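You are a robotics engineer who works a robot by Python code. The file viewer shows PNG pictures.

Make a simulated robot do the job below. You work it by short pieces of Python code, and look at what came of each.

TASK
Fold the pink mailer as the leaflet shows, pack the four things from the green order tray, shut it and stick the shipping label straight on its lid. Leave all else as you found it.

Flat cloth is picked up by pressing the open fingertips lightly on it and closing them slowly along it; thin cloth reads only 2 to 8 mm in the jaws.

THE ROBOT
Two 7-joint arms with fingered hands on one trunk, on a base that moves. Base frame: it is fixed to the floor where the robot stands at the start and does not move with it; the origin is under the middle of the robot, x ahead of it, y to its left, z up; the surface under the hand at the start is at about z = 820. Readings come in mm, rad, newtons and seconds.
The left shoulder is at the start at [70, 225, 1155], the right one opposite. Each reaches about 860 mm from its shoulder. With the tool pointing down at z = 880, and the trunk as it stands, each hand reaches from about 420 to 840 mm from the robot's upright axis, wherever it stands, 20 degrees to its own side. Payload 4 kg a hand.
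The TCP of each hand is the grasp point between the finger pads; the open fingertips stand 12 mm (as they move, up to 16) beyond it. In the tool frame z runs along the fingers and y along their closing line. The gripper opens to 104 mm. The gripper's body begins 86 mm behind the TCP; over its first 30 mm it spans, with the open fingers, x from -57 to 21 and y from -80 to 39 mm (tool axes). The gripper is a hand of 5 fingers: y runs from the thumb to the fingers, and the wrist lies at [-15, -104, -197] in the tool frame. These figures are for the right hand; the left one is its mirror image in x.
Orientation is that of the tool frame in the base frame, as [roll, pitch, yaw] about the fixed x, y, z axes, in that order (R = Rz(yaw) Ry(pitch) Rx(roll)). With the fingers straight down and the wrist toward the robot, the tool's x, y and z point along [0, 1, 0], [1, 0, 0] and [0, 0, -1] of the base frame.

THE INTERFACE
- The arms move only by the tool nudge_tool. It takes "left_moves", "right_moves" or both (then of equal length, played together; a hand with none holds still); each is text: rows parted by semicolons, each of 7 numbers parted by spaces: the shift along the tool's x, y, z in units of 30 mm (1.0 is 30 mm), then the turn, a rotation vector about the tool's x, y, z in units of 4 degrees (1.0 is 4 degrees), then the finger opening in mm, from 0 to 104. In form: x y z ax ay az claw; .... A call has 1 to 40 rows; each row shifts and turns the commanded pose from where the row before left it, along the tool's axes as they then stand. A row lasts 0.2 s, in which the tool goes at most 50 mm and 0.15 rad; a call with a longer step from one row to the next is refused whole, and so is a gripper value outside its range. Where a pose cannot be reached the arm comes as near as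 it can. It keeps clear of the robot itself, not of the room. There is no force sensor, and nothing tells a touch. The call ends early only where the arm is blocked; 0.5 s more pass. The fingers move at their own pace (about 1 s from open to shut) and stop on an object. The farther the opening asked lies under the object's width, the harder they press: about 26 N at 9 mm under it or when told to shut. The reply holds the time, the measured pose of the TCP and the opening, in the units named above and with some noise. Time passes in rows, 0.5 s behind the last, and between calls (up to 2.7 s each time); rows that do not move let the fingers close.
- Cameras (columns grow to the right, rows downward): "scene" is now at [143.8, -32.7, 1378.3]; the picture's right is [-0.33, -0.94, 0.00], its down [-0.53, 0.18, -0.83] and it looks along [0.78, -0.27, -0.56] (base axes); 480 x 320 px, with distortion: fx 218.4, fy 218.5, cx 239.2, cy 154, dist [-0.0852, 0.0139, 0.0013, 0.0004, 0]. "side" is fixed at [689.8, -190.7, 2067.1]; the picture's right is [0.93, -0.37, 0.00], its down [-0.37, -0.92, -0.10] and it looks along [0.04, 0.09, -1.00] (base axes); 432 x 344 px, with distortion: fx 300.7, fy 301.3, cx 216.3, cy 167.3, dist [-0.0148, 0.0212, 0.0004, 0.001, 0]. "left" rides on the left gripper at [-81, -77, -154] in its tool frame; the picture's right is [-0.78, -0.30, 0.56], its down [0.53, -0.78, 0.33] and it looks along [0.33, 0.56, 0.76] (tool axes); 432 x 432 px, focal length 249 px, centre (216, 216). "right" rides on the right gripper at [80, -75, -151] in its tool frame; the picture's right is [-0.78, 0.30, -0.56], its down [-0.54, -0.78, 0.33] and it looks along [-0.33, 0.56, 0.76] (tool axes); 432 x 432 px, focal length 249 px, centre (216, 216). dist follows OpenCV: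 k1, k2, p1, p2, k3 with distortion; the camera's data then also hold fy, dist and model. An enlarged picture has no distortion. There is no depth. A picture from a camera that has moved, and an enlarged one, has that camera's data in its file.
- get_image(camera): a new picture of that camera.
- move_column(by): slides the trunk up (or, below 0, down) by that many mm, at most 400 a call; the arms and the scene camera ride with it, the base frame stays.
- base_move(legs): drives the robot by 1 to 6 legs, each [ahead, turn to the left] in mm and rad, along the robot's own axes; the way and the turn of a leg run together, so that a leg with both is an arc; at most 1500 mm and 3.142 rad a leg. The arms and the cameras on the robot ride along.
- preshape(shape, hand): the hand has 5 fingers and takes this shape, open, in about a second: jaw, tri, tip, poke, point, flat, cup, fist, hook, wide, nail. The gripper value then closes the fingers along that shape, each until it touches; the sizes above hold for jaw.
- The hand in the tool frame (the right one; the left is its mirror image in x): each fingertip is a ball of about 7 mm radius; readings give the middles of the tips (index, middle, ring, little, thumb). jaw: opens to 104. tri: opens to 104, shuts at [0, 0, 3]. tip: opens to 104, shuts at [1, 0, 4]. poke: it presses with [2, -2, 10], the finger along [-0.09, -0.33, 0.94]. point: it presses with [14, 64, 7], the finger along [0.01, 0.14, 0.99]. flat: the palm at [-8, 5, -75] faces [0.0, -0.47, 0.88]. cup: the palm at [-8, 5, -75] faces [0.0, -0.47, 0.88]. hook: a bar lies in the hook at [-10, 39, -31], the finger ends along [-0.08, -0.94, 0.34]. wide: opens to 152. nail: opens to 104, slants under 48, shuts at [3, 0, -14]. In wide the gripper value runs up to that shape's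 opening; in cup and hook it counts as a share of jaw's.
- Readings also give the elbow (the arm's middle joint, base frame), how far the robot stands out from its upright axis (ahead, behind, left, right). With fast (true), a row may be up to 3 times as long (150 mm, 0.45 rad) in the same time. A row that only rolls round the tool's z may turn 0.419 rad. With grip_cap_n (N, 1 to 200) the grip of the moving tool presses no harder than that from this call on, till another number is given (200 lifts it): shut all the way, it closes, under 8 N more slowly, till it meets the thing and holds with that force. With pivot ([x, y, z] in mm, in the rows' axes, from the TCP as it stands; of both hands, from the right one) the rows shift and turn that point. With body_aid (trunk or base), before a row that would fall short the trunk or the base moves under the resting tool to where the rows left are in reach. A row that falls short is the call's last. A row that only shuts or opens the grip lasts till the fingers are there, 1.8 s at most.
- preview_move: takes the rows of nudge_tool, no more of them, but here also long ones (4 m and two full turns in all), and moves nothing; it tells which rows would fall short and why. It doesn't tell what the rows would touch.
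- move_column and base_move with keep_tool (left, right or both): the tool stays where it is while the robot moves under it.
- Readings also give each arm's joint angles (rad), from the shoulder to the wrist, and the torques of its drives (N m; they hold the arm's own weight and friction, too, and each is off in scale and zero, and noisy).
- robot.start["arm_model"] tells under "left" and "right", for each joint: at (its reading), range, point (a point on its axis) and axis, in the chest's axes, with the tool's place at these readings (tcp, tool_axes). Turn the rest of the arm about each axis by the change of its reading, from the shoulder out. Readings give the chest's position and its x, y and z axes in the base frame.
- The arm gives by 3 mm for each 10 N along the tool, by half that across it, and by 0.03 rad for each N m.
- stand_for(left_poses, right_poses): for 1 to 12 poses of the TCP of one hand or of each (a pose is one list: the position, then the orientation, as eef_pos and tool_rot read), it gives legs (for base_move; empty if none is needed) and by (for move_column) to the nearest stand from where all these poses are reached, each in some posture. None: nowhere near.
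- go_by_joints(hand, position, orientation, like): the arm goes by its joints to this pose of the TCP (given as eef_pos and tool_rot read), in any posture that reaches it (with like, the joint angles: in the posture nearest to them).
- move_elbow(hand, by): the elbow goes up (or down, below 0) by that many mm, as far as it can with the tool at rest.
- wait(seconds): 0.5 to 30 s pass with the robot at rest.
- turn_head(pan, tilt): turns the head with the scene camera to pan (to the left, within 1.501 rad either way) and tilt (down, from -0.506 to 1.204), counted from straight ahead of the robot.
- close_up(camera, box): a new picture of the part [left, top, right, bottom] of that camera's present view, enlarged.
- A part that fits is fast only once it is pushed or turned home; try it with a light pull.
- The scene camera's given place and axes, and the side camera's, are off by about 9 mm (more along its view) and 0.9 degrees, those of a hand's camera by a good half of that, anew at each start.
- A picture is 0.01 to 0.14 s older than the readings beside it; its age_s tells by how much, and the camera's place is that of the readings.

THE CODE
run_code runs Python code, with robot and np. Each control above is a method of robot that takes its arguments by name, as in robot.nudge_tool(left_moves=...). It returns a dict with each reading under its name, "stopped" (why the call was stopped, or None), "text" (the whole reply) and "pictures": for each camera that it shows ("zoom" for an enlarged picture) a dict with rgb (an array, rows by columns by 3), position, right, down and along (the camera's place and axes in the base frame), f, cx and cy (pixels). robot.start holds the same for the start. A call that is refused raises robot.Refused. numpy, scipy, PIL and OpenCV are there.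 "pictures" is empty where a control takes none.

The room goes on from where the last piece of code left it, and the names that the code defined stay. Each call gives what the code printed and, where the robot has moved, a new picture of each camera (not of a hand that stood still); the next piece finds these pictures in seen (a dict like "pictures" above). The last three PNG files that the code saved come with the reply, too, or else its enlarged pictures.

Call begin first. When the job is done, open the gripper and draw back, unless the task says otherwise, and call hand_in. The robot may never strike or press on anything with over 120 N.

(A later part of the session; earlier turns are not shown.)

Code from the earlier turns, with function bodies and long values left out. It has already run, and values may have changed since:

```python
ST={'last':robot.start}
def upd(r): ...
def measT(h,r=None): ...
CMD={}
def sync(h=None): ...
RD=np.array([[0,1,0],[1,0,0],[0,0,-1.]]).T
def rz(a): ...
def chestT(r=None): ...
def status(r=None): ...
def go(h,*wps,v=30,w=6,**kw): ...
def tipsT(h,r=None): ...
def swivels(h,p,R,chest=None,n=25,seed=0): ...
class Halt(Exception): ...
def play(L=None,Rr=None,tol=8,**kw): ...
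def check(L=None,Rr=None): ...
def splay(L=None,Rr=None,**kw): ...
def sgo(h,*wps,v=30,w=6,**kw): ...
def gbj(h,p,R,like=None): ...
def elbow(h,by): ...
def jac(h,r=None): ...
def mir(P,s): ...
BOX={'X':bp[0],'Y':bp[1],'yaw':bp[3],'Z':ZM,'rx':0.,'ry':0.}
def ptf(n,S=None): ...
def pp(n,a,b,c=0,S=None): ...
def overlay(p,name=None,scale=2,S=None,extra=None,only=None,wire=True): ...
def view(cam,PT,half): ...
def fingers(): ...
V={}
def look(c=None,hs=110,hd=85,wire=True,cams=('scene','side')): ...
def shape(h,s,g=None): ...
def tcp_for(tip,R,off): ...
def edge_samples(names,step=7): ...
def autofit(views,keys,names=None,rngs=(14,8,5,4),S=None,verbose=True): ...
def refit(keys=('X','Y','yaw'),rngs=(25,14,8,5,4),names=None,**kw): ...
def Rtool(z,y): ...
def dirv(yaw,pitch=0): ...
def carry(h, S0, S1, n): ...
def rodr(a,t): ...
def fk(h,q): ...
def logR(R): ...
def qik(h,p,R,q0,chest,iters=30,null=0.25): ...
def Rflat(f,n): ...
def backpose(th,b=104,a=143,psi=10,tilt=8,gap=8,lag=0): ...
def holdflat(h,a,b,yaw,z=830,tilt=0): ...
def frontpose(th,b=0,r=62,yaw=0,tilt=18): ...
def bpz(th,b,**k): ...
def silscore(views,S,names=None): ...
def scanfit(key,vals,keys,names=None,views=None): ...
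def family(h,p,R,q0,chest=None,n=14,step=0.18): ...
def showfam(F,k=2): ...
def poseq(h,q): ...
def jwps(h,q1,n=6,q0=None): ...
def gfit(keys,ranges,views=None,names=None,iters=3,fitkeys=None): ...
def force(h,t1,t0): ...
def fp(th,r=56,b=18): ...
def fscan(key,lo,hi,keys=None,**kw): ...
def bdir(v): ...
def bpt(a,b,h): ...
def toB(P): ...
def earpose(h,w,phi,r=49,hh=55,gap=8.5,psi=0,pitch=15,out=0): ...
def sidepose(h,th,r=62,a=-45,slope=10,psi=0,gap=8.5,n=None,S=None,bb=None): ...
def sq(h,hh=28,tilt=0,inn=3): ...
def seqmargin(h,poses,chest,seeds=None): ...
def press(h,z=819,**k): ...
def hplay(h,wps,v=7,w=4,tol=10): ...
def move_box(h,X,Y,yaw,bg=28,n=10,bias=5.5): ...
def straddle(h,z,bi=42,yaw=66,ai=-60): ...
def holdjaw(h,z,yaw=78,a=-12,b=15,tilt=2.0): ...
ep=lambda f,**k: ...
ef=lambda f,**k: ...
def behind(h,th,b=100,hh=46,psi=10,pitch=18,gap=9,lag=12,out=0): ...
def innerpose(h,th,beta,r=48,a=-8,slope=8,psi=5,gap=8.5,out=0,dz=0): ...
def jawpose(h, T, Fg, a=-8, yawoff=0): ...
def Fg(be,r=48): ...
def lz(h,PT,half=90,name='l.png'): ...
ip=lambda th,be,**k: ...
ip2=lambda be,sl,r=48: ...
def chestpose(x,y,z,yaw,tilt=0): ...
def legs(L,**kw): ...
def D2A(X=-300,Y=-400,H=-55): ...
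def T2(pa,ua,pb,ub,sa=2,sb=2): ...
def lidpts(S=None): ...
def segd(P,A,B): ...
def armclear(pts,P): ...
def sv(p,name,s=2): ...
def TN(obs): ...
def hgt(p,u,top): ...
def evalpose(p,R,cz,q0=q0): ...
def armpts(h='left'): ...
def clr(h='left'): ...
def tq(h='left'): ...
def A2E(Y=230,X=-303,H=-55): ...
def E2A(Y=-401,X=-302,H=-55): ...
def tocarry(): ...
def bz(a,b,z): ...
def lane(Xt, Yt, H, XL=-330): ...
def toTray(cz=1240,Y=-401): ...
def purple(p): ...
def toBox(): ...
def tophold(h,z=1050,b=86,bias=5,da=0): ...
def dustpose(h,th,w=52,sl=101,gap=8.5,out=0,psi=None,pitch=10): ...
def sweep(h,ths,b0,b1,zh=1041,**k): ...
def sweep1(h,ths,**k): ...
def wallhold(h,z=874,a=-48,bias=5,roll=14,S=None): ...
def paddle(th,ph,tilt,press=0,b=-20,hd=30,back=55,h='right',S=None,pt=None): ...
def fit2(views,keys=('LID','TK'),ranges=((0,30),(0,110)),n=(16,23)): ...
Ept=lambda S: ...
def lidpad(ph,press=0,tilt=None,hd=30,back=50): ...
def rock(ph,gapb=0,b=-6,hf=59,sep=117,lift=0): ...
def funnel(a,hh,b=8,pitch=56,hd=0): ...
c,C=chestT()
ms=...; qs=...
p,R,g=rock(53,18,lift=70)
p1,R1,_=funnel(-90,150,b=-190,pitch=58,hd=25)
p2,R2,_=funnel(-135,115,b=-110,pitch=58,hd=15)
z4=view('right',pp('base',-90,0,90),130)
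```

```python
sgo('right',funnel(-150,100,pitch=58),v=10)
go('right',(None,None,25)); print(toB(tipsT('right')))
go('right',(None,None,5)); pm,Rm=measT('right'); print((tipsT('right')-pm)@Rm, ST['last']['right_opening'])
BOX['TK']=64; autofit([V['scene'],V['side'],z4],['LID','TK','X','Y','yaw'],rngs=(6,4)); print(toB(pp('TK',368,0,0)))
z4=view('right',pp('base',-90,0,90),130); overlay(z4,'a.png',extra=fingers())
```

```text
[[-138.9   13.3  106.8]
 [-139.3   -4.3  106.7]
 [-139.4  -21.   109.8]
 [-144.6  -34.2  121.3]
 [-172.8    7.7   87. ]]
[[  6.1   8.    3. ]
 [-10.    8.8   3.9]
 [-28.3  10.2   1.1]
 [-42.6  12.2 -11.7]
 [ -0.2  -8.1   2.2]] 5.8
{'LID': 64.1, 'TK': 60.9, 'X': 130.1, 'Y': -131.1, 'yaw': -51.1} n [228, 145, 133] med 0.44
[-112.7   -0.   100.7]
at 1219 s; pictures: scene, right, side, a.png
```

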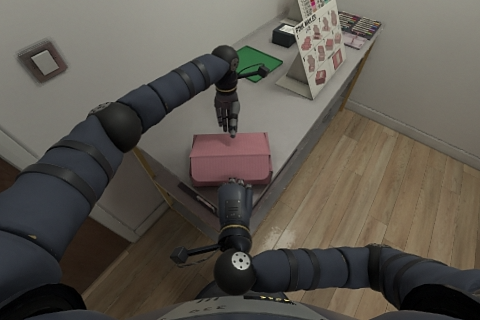

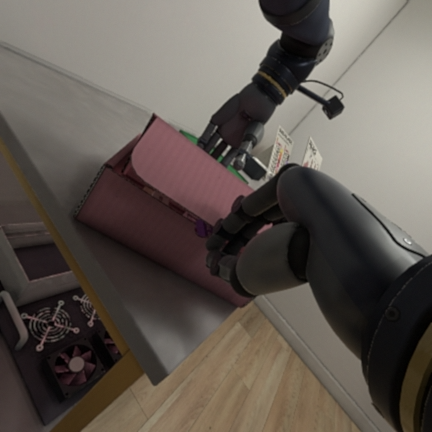

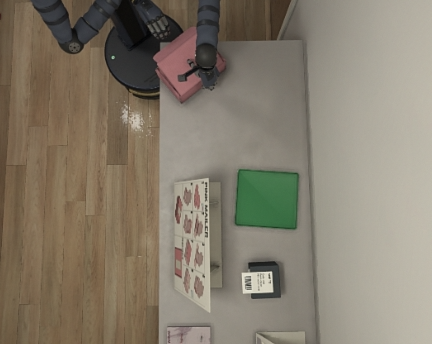

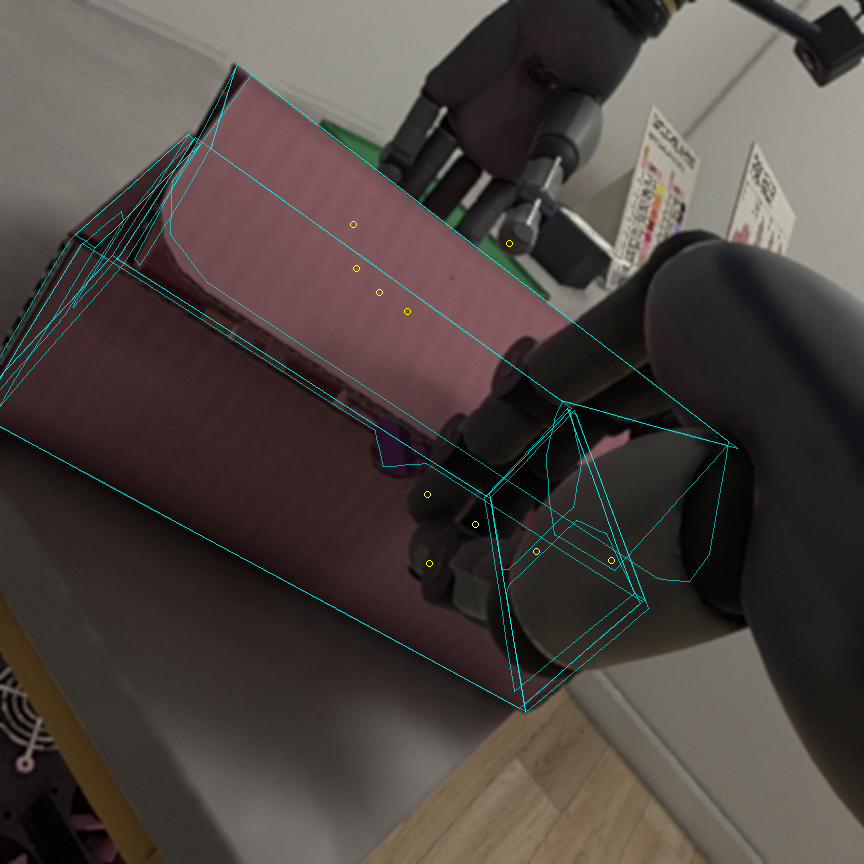

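```python
def funnel(a,hh,b=8,pitch=58,hd=0):
    z=dirv(BOX['yaw']+hd,pitch); y=dirv(BOX['yaw']+hd,pitch-90); R=Rtool(z,y)
    return tcp_for(bpt(a,b,hh),R,[0,8.5,3.5]),R,5
sgo('left',rock(53,0.5),v=6); print(toB(tipsT('left')))
sgo('right',funnel(-126,89),v=10); sgo('right',funnel(-112,87),funnel(-98,84),v=5); print(toB(tipsT('right')))
BOX['TK']=84; BOX['LID']=61
look(c=pp('base',0,0,90),hs=100,hd=70,wire=False); z4=view('right',pp('base',-80,40,90),110); autofit([V['scene'],V['side'],z4],['LID','TK','X','Y','yaw'],rngs=(8,6,4)); overlay(z4,'a.png',extra=fingers()); print(toB(pp('TK',368,0,0)))
```

```text
[[ 84.2 -14.2  60.3]
 [ 85.8   3.6  59.1]
 [ 89.5  20.5  61.3]
 [ 99.9  34.3  76.2]
 [  4.1  -7.5 142. ]]
[[ -96.7   13.4   85.3]
 [ -97.6   -2.9   84.6]
 [ -98.1  -20.2   87.2]
 [-103.2  -34.6   99. ]
 [-114.8    8.4   74.6]]
{'LID': 62.0, 'TK': 83.9, 'X': 133.7, 'Y': -134.6, 'yaw': -51.4} n [217, 133, 141] med 0.48
[-92.8  -0.   88.1]
at 1223 s; pictures: scene, right, left, side, scene_v.png, side_v.png, a.png
```

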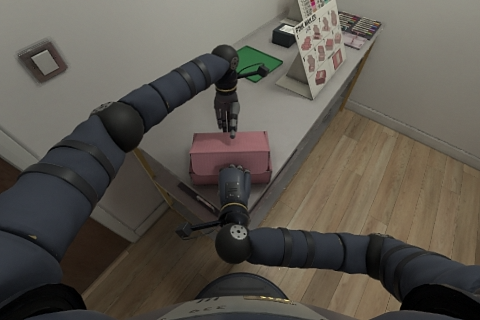

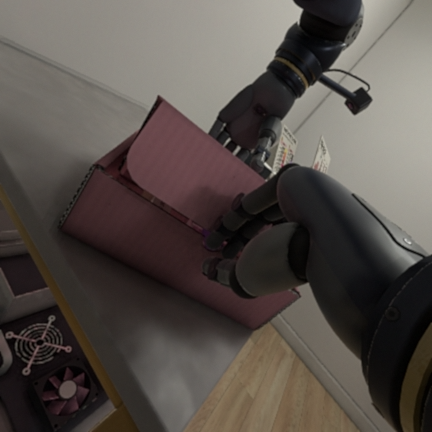

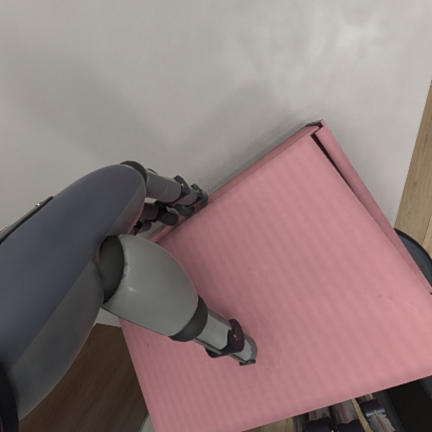

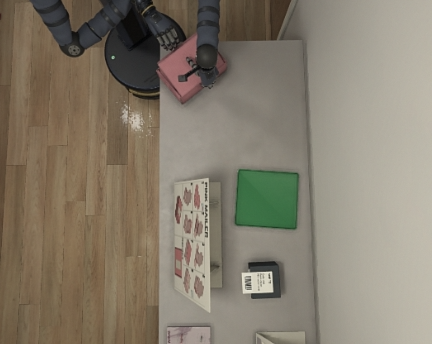

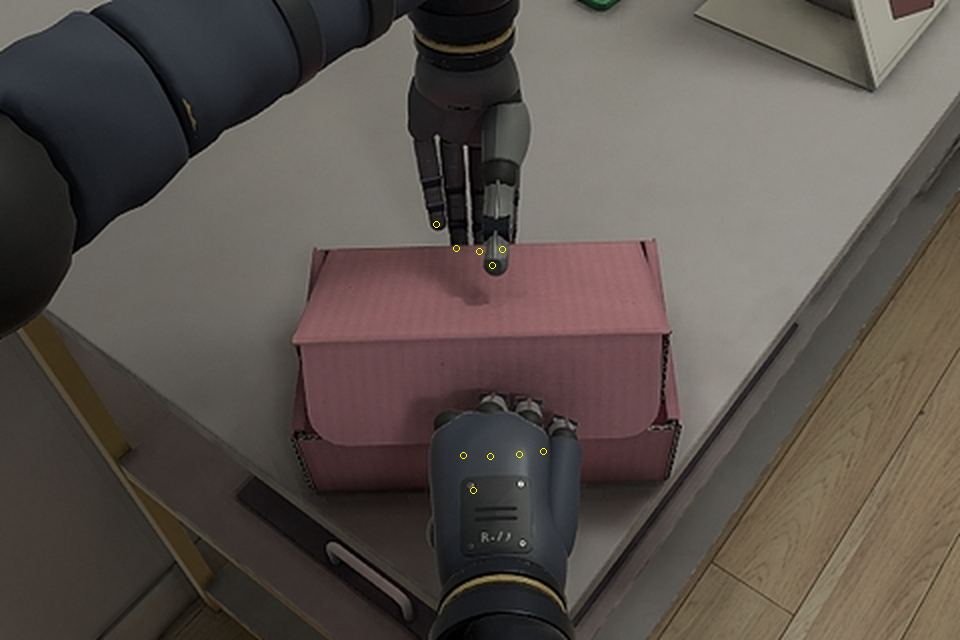

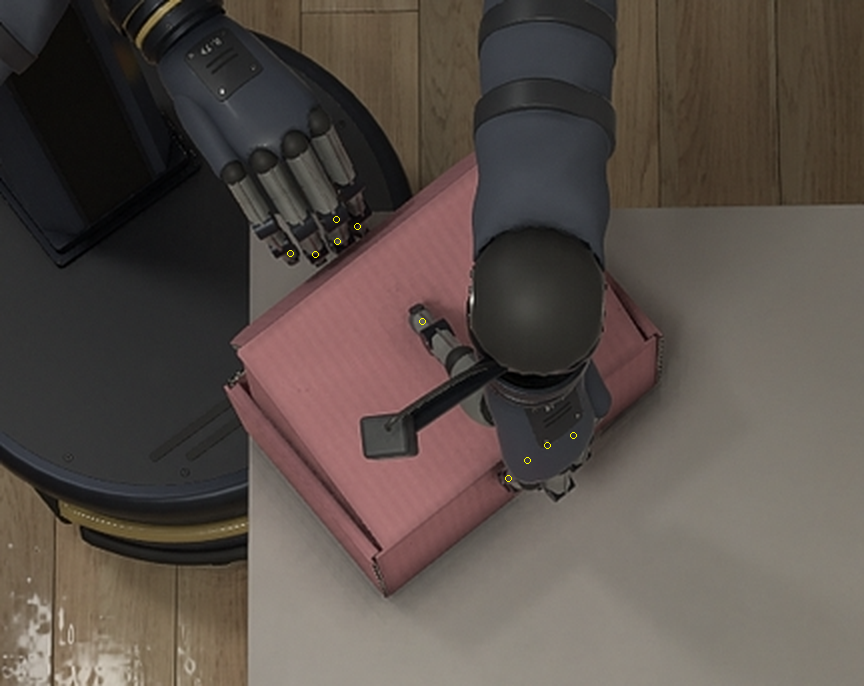

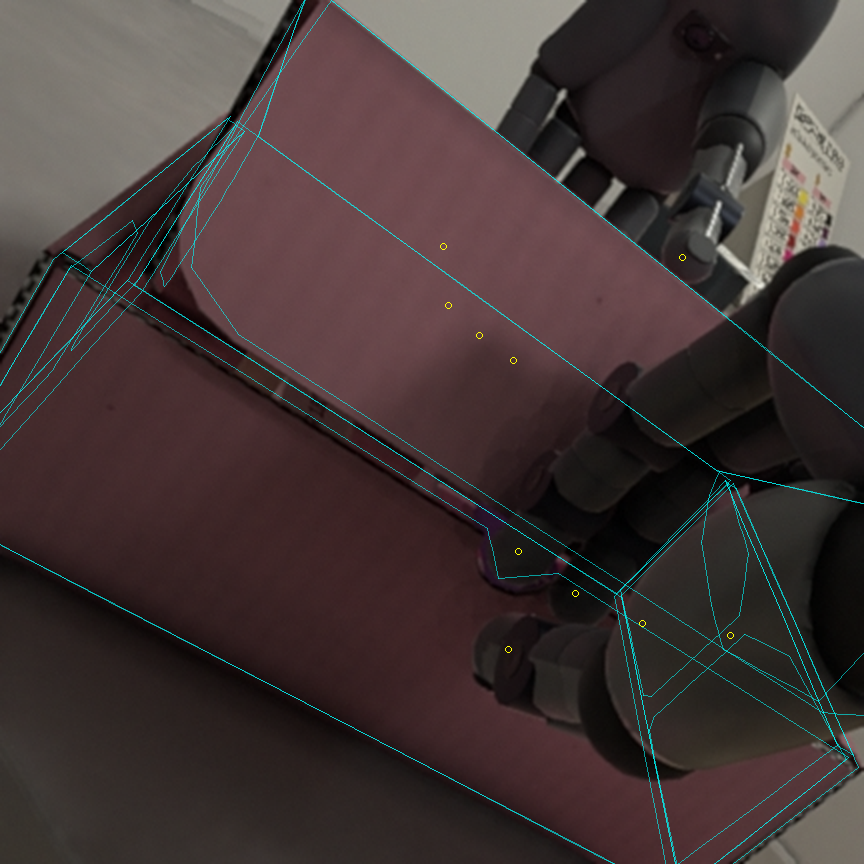

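```python
print(toB(tipsT('left')))
sgo('right',funnel(-90,84),funnel(-79,83),v=4); print(toB(tipsT('right'))); print(toB(tipsT('left')))
BOX['TK']=102; BOX['LID']=58
look(c=pp('base',0,0,90),hs=80,hd=70,wire=False); z4=view('right',pp('base',-80,60,80),90); autofit([V['scene'],V['side'],z4],['LID','TK','X','Y','yaw'],rngs=(8,6,4)); overlay(z4,'a.png',wire=False); print(toB(pp('TK',368,0,0)))
```

```text
[[ 85.4 -13.6  58.6]
 [ 84.1   3.7  59.3]
 [ 85.5  20.2  61.3]
 [ 95.7  34.1  76.3]
 [ -0.1  -8.1 141.8]]
[[-78.9  14.   86.1]
 [-79.8  -2.3  85.4]
 [-80.2 -19.6  88. ]
 [-85.3 -34.   99.9]
 [-97.    8.9  75.4]]
[[ 83.2 -12.7  59.4]
 [ 82.5   4.3  58.9]
 [ 86.   20.5  61.4]
 [ 96.2  34.4  76.4]
 [  0.1  -7.8 141.6]]
{'LID': 59.0, 'TK': 103.6, 'X': 135.2, 'Y': -134.6, 'yaw': -51.9} n [239, 114, 84] med 0.57
[-71.1   0.   86.3]
at 1225 s; pictures: scene, right, side, scene_v.png, side_v.png, a.png
```

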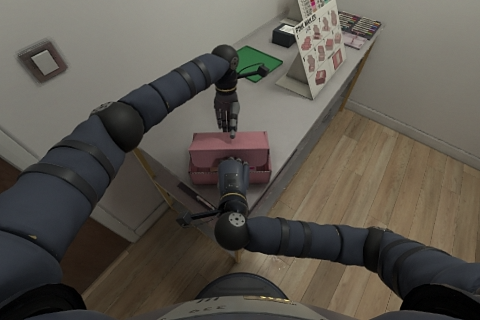

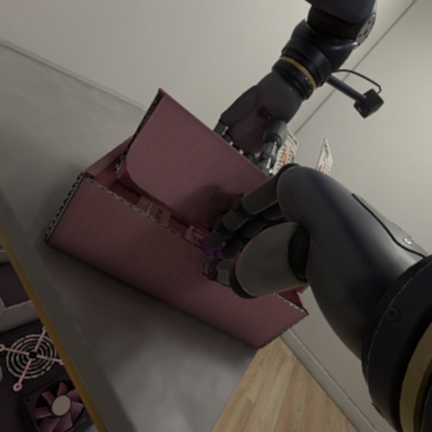

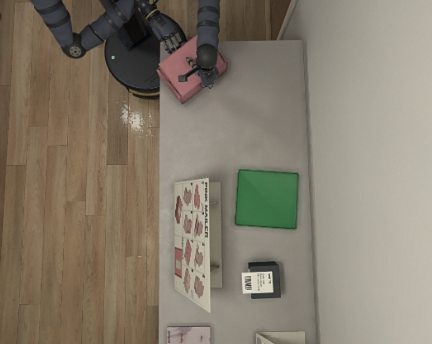

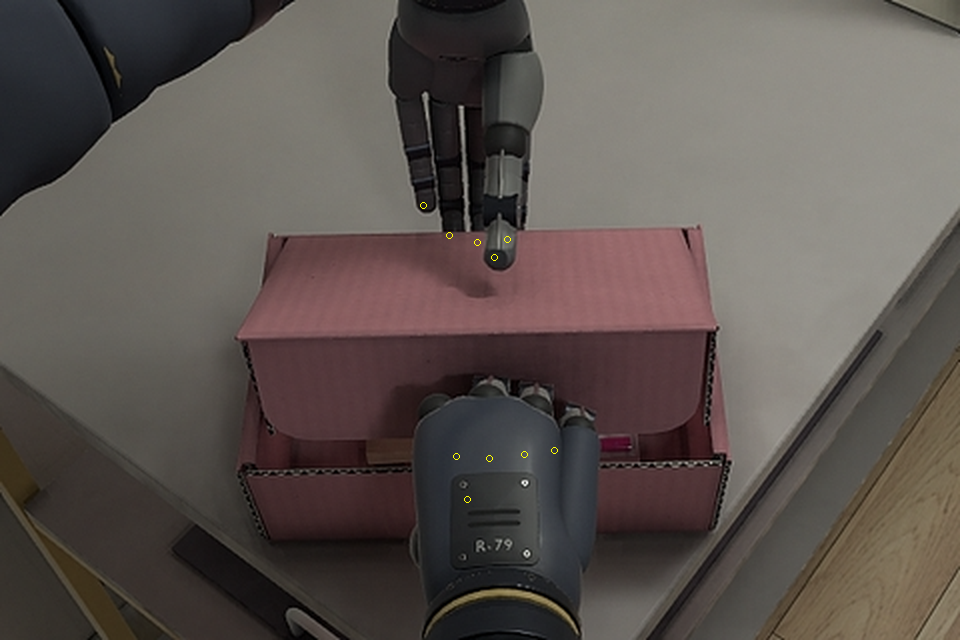

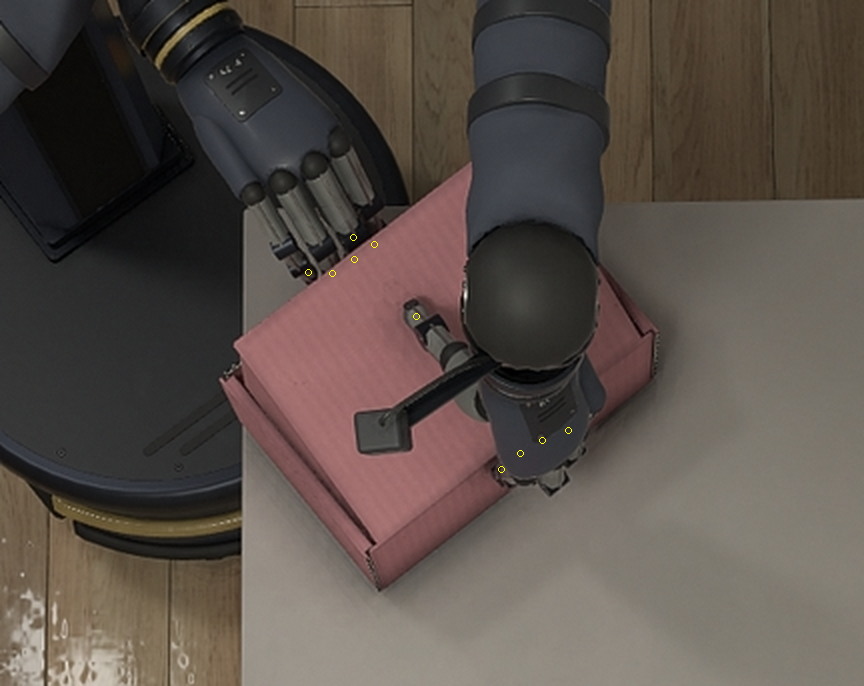

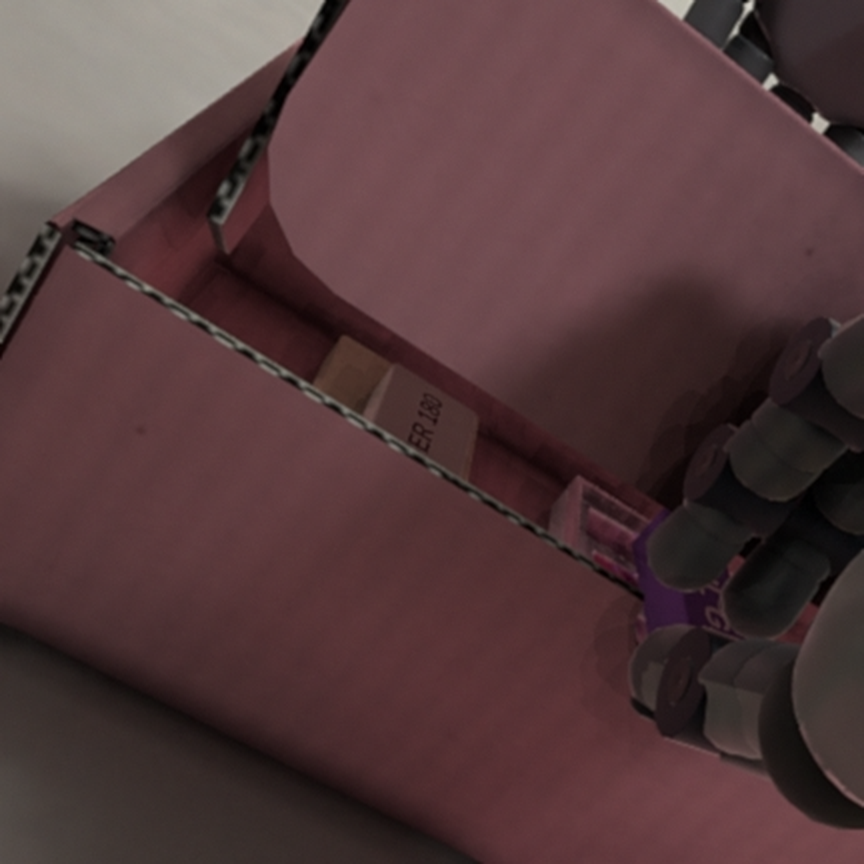

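```python
sgo('right',funnel(-77,80.5),v=4); t0=tq('left')
P=[rock(ph,-1.0) for ph in np.linspace(55,71,9)]
splay(P,None); status(); print(toB(tipsT('left')),toB(tipsT('right')))
BOX['TK']=104; BOX['LID']=69
look(c=pp('base',0,0,90),hs=80,hd=70,wire=False); z4=view('right',pp('base',-80,60,80),90); overlay(z4,'a.png',wire=False)
```

```text
t 1227.6 stopped: None
L [ 152.4 -169.   915.9] err [ 0.3 -3.1  3.6] [ 0.1  0.1 -0.2] open 96.4 jaw q [ 1.19  0.23 -1.32  1.22  1.06 -1.51  0.96] elb [ 242.  137. 1142.]
R [ 88.6 -60.6 902.5] err [0.3 1.3 1. ] [ 0.1 -0.2 -0.1] open 4.3 jaw q [ 0.46  0.24 -1.4   1.97 -0.69 -1.55  1.34] elb [-306.  -73.  967.]
chest [-208.1  271.2 1257.5] hd -53.3
[[ 81.5 -13.9  63.5]
 [ 85.9   3.4  61.5]
 [ 89.   20.1  64.5]
 [ 95.   34.1  81.6]
 [-15.7  -7.4 122.3]] [[-76.4  14.3  82.4]
 [-79.7  -1.6  80.6]
 [-77.8 -19.3  84.4]
 [-82.9 -33.6  96.3]
 [-94.5   9.3  71.7]]
at 1228 s; pictures: scene, right, left, side, scene_v.png, side_v.png, a.png
```

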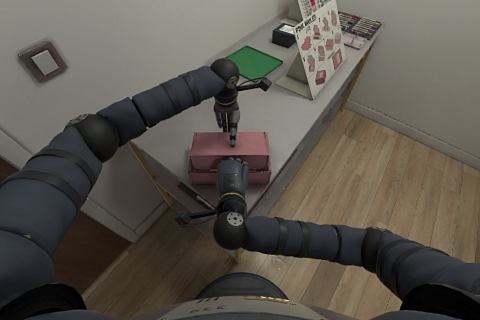

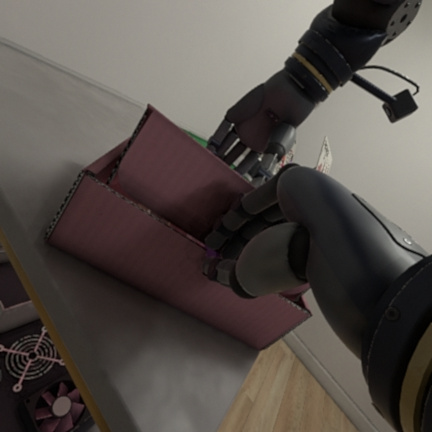

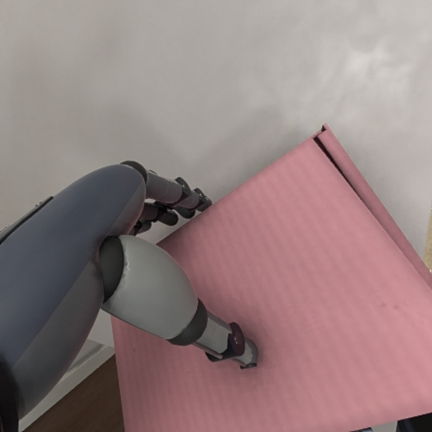

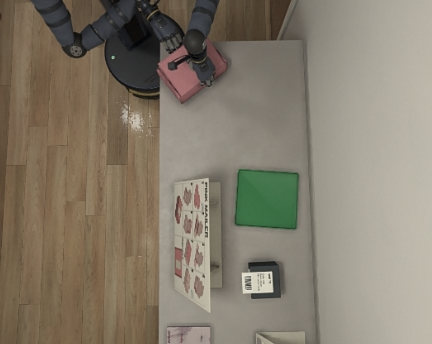

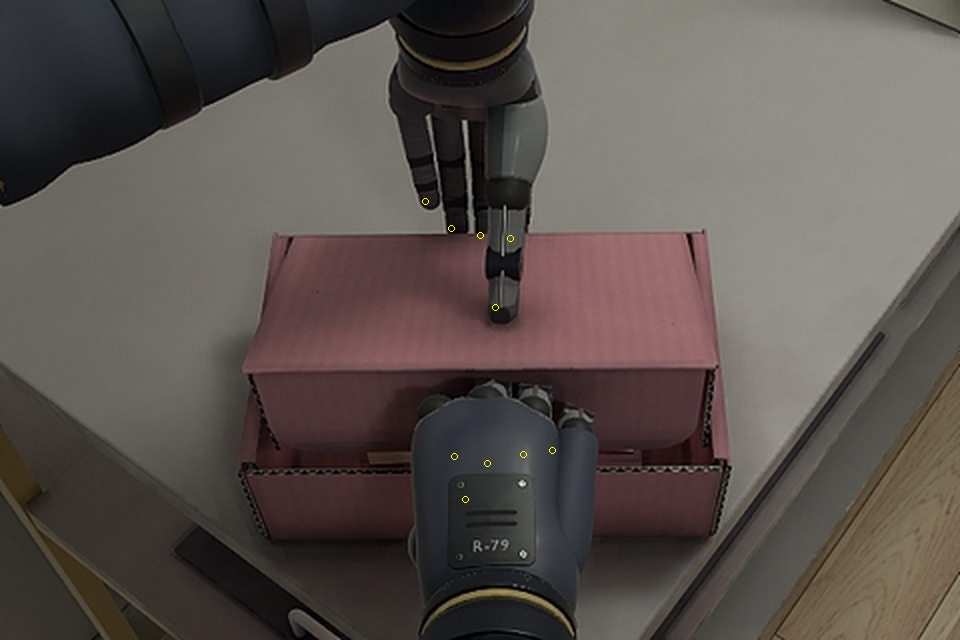

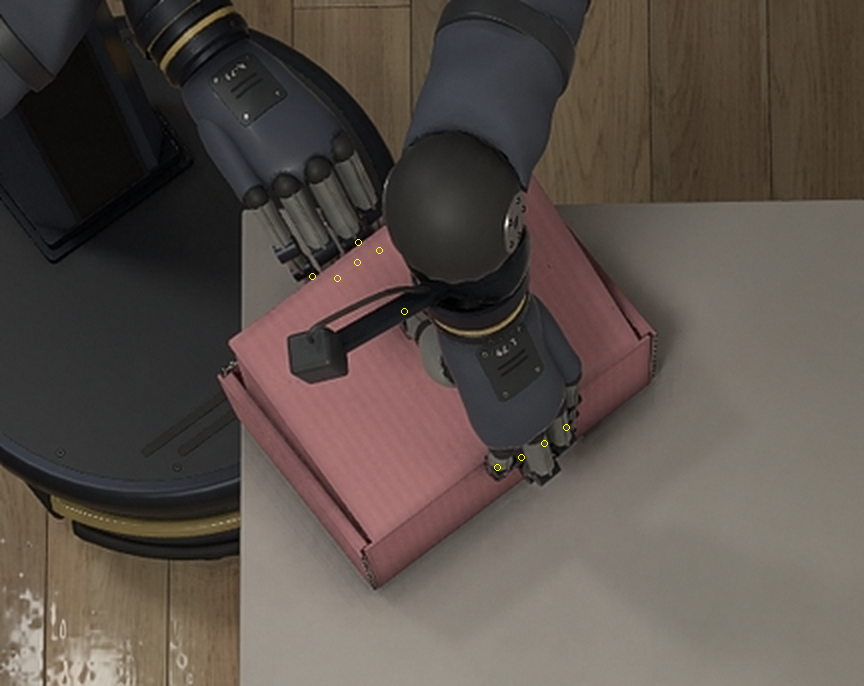

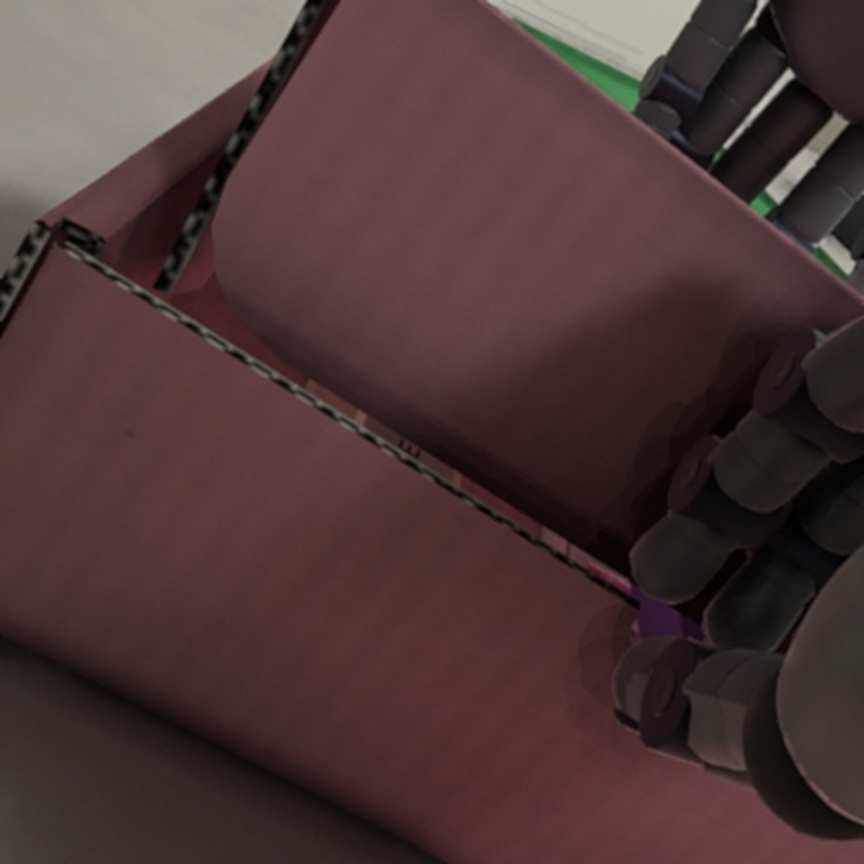

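```python
P=[rock(ph,-1.0) for ph in np.linspace(72,76,4)]; Q=[funnel(a_,81) for a_ in np.linspace(-78,-84,4)]
splay(P,Q)
sgo('right',funnel(-100,84),funnel(-135,100),v=6)
print(toB(tipsT('left')))
BOX['TK']=100; BOX['LID']=74
look(c=pp('base',0,0,90),hs=80,hd=70,wire=False); z4=view('right',pp('base',-80,40,80),110); overlay(z4,'a.png',wire=False)
```

```text
[[ 84.3 -14.3  60.5]
 [ 83.3   2.7  59.5]
 [ 86.2  19.4  62.7]
 [ 90.8  33.3  80.2]
 [-18.4  -7.9 109.2]]
at 1233 s; pictures: scene, right, left, side, scene_v.png, side_v.png, a.png
```

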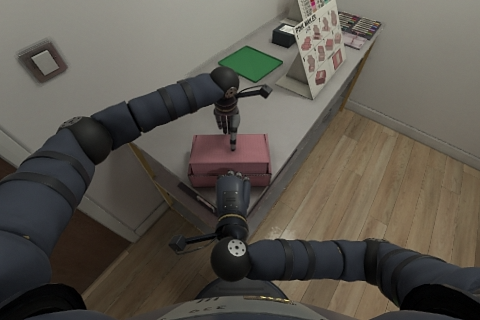

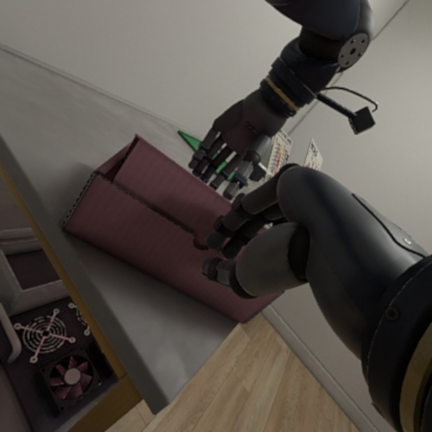

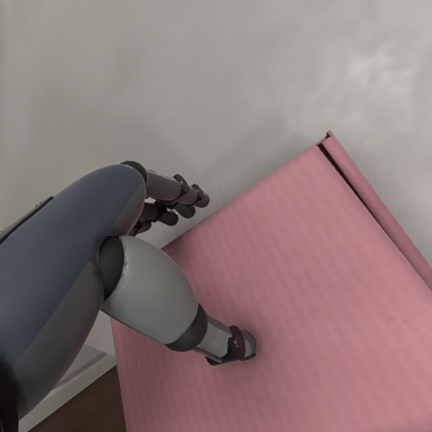

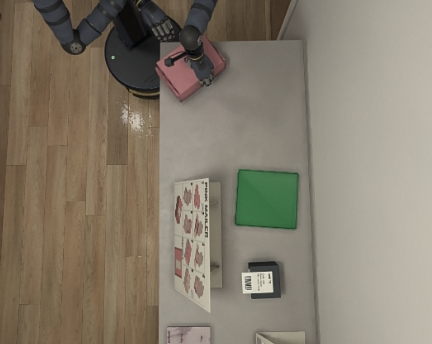

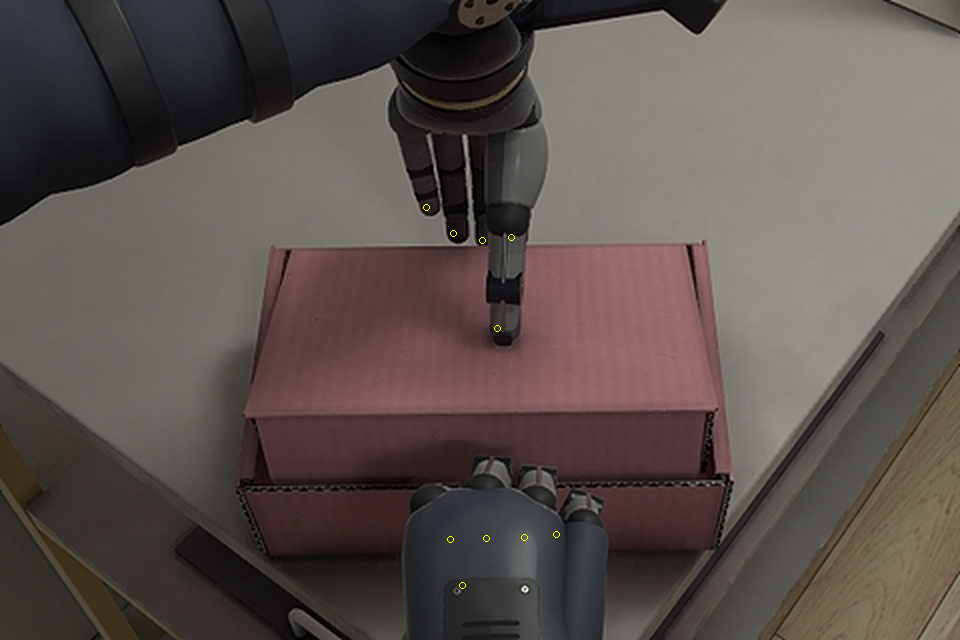

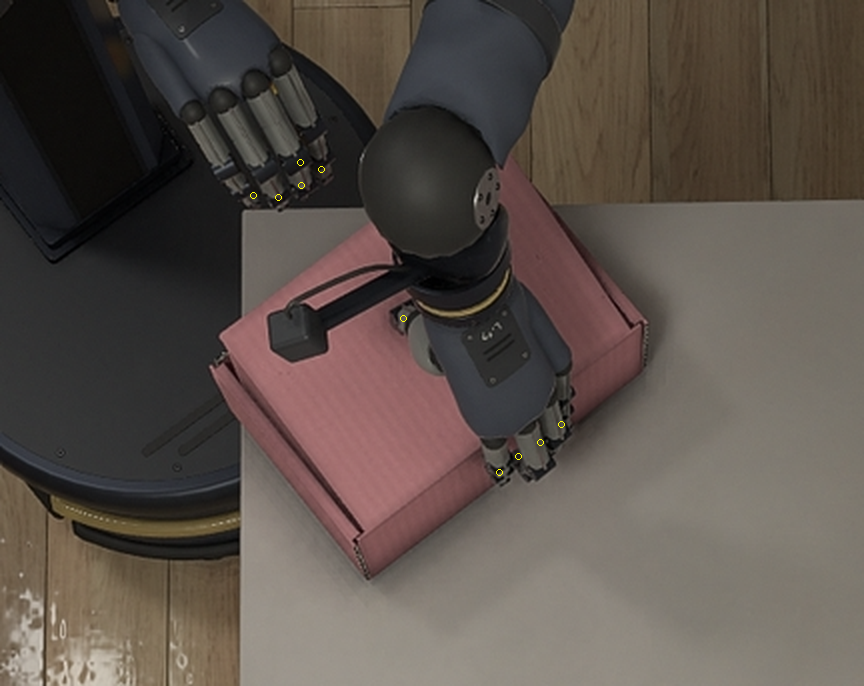

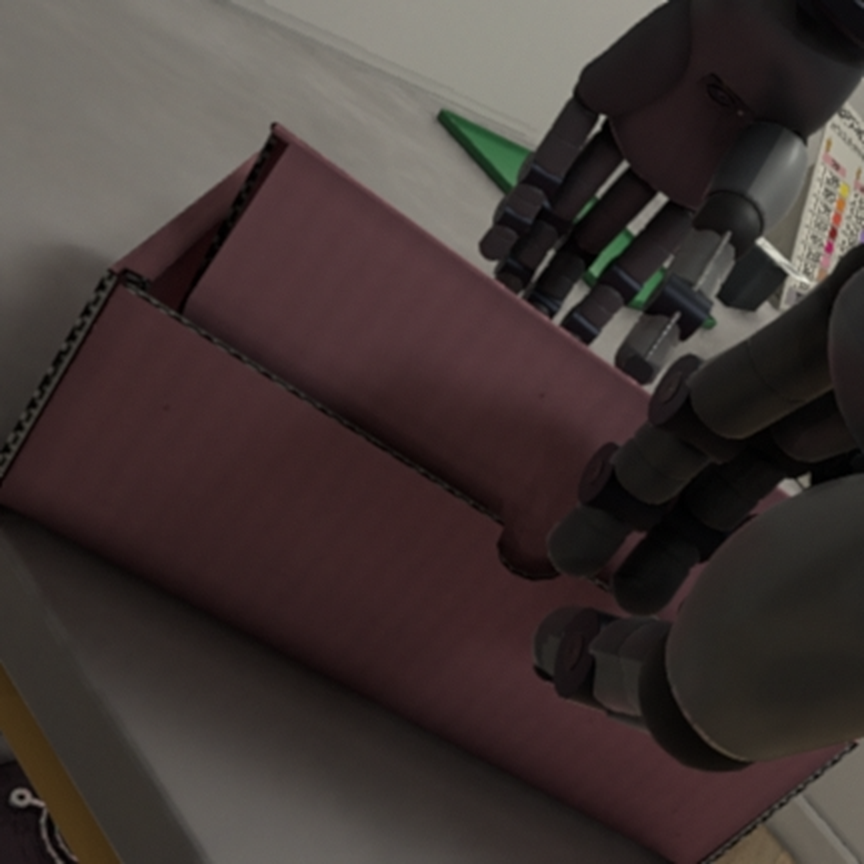

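```python
autofit([V['scene'],V['side'],z4],['LID','X','Y','yaw'],names=['base','F','B','LID','SL','SR','PL','PR'],rngs=(12,8,6,4)); print(toB(tipsT('left')))
t0=tq('left'); th_=tipsT('left')[4].copy(); p,R,g=CMD['left']
# rock about the finger tips so that the thumb goes down on the lid
P=[rock(ph,gb,hf=hf) for ph,gb,hf in zip(np.linspace(77,92,9),np.linspace(8,4,9),np.linspace(59,66,9))]
splay(P,None); status(); print(toB(tipsT('left')),force('left',tq('left'),t0))
BOX['TK']=90; BOX['LID']=89
look(c=pp('base',0,0,70),hs=80,hd=70,wire=False); z4=view('right',pp('base',-80,40,70),110); overlay(z4,'a.png',wire=False)
```

```text
{'LID': 71.5, 'X': 130.0, 'Y': -126.4, 'yaw': -52.6} n [165, 148, 114] med 0.51
[[ 94.2 -14.1  60.5]
 [ 92.9   2.9  59.5]
 [ 95.6  19.6  62.7]
 [100.1  33.6  80.2]
 [ -8.6  -9.  109.2]]
t 1237.3 stopped: None
L [ 143.4 -155.6  898.6] err [-1.3 -0.   0.8] [ 0.1 -0.   0.2] open 91.1 jaw q [ 1.12  0.37 -1.45  1.64  0.63 -1.4   1.31] elb [ 265.  183. 1122.]
R [ 53.6 -16.1 923.3] err [1.1 0.2 2.3] [ 0.  -0.3  0.1] open 5.6 jaw q [ 0.39  0.24 -1.47  2.11 -0.79 -1.69  1.28] elb [-318.  -57.  958.]
chest [-207.9  271.4 1257.9] hd -53.3
[[ 88.8 -12.6  66.7]
 [ 88.    4.4  65.4]
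 [ 89.5  21.1  69.4]
 [ 88.4  35.1  87.4]
 [-21.2  -7.4  79.8]] [ 0.9 -2.7  0.1]
at 1239 s; pictures: scene, left, side, scene_v.png, side_v.png, a.png
```

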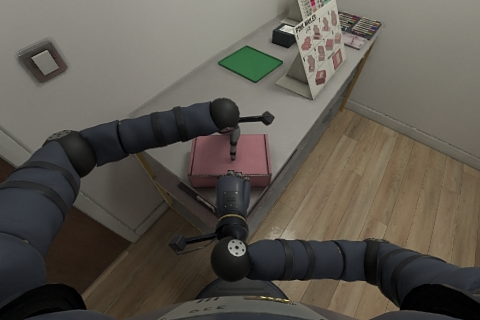

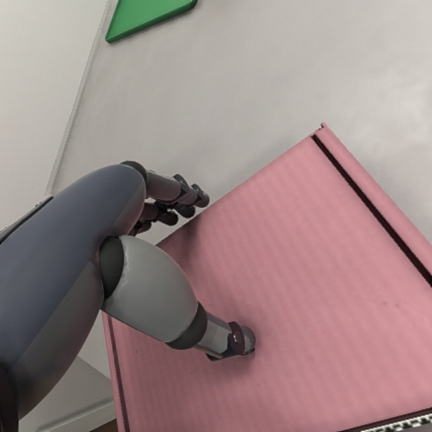

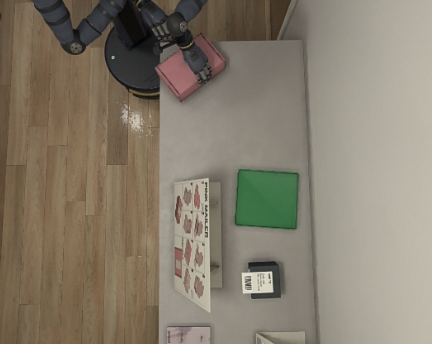

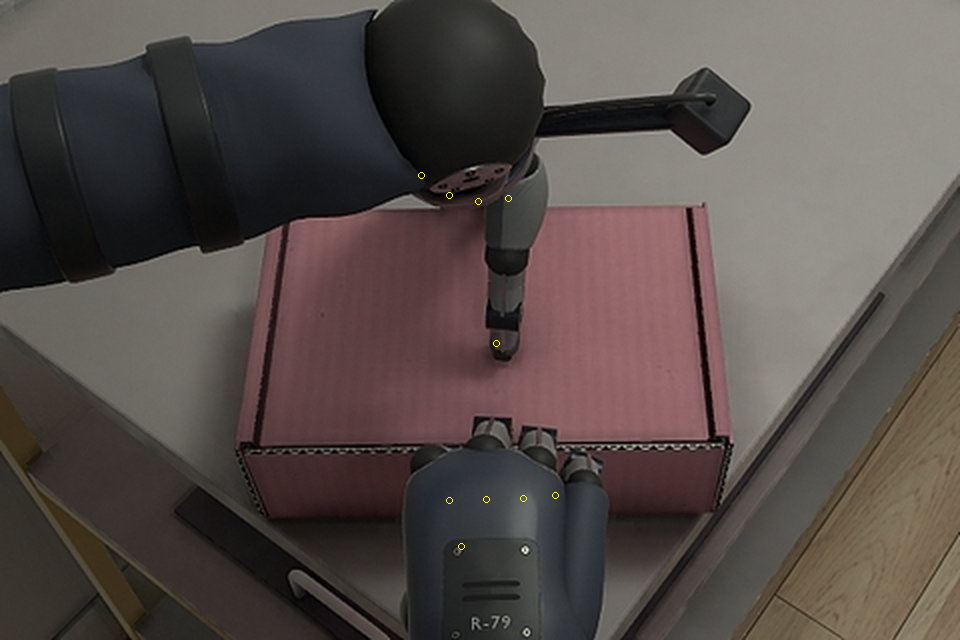

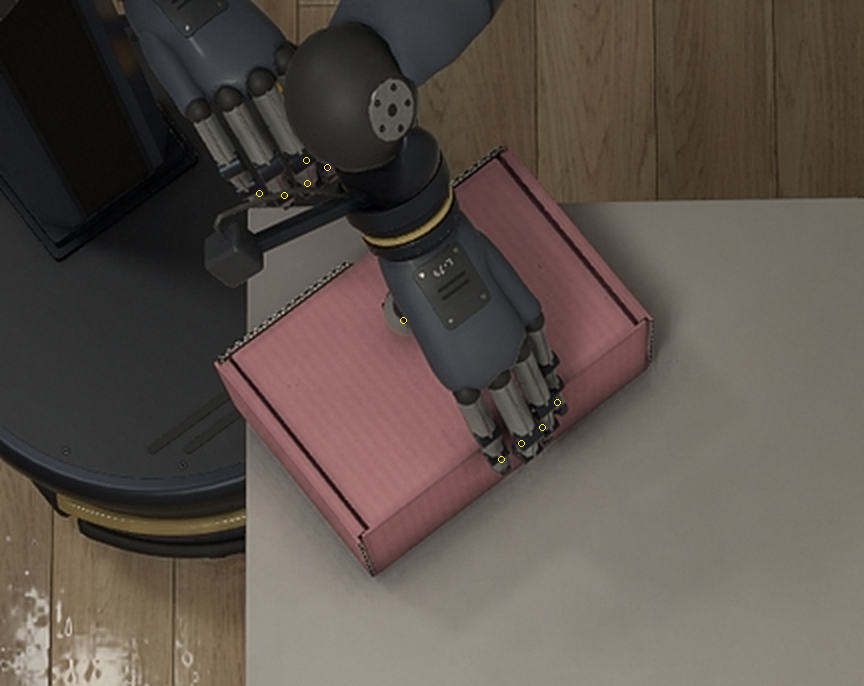

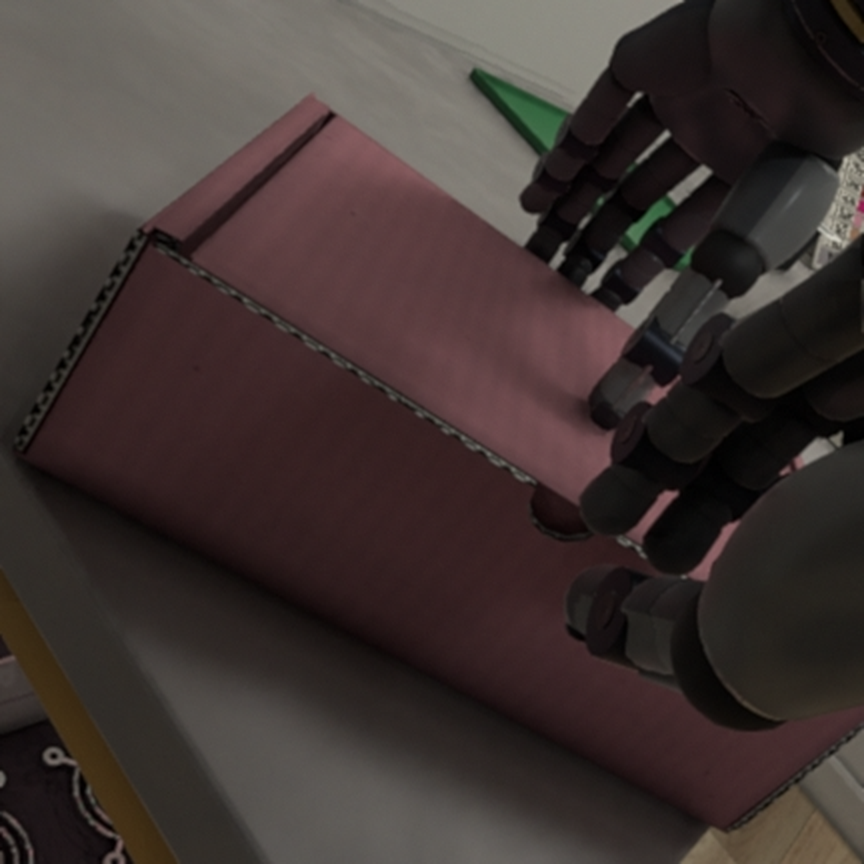

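```python
p,R,g=CMD['left']; t0=tq('left'); go('left',(p+[0,0,-2.5],),v=3); print(toB(tipsT('left'))[4],force('left',tq('left'),t0))
upd(robot.wait(seconds=20))
sgo('left',(p+[0,0,10],),v=3); sgo('left',(p+bdir([5,0,70]),),(bz(-30,230,1080),rz(BOX['yaw']-50)@RD),v=20)
upd(robot.wait(seconds=5))
look(c=pp('base',0,0,70),hs=80,hd=70,wire=False); z4=view('right',pp('base',-80,40,70),110); overlay(z4,'a.png',wire=False)
```

```text
[-20.9  -9.9  76.8] [ 0.5  1.  -0.2]
at 1273 s; pictures: scene, left, side, scene_v.png, side_v.png, a.png
```

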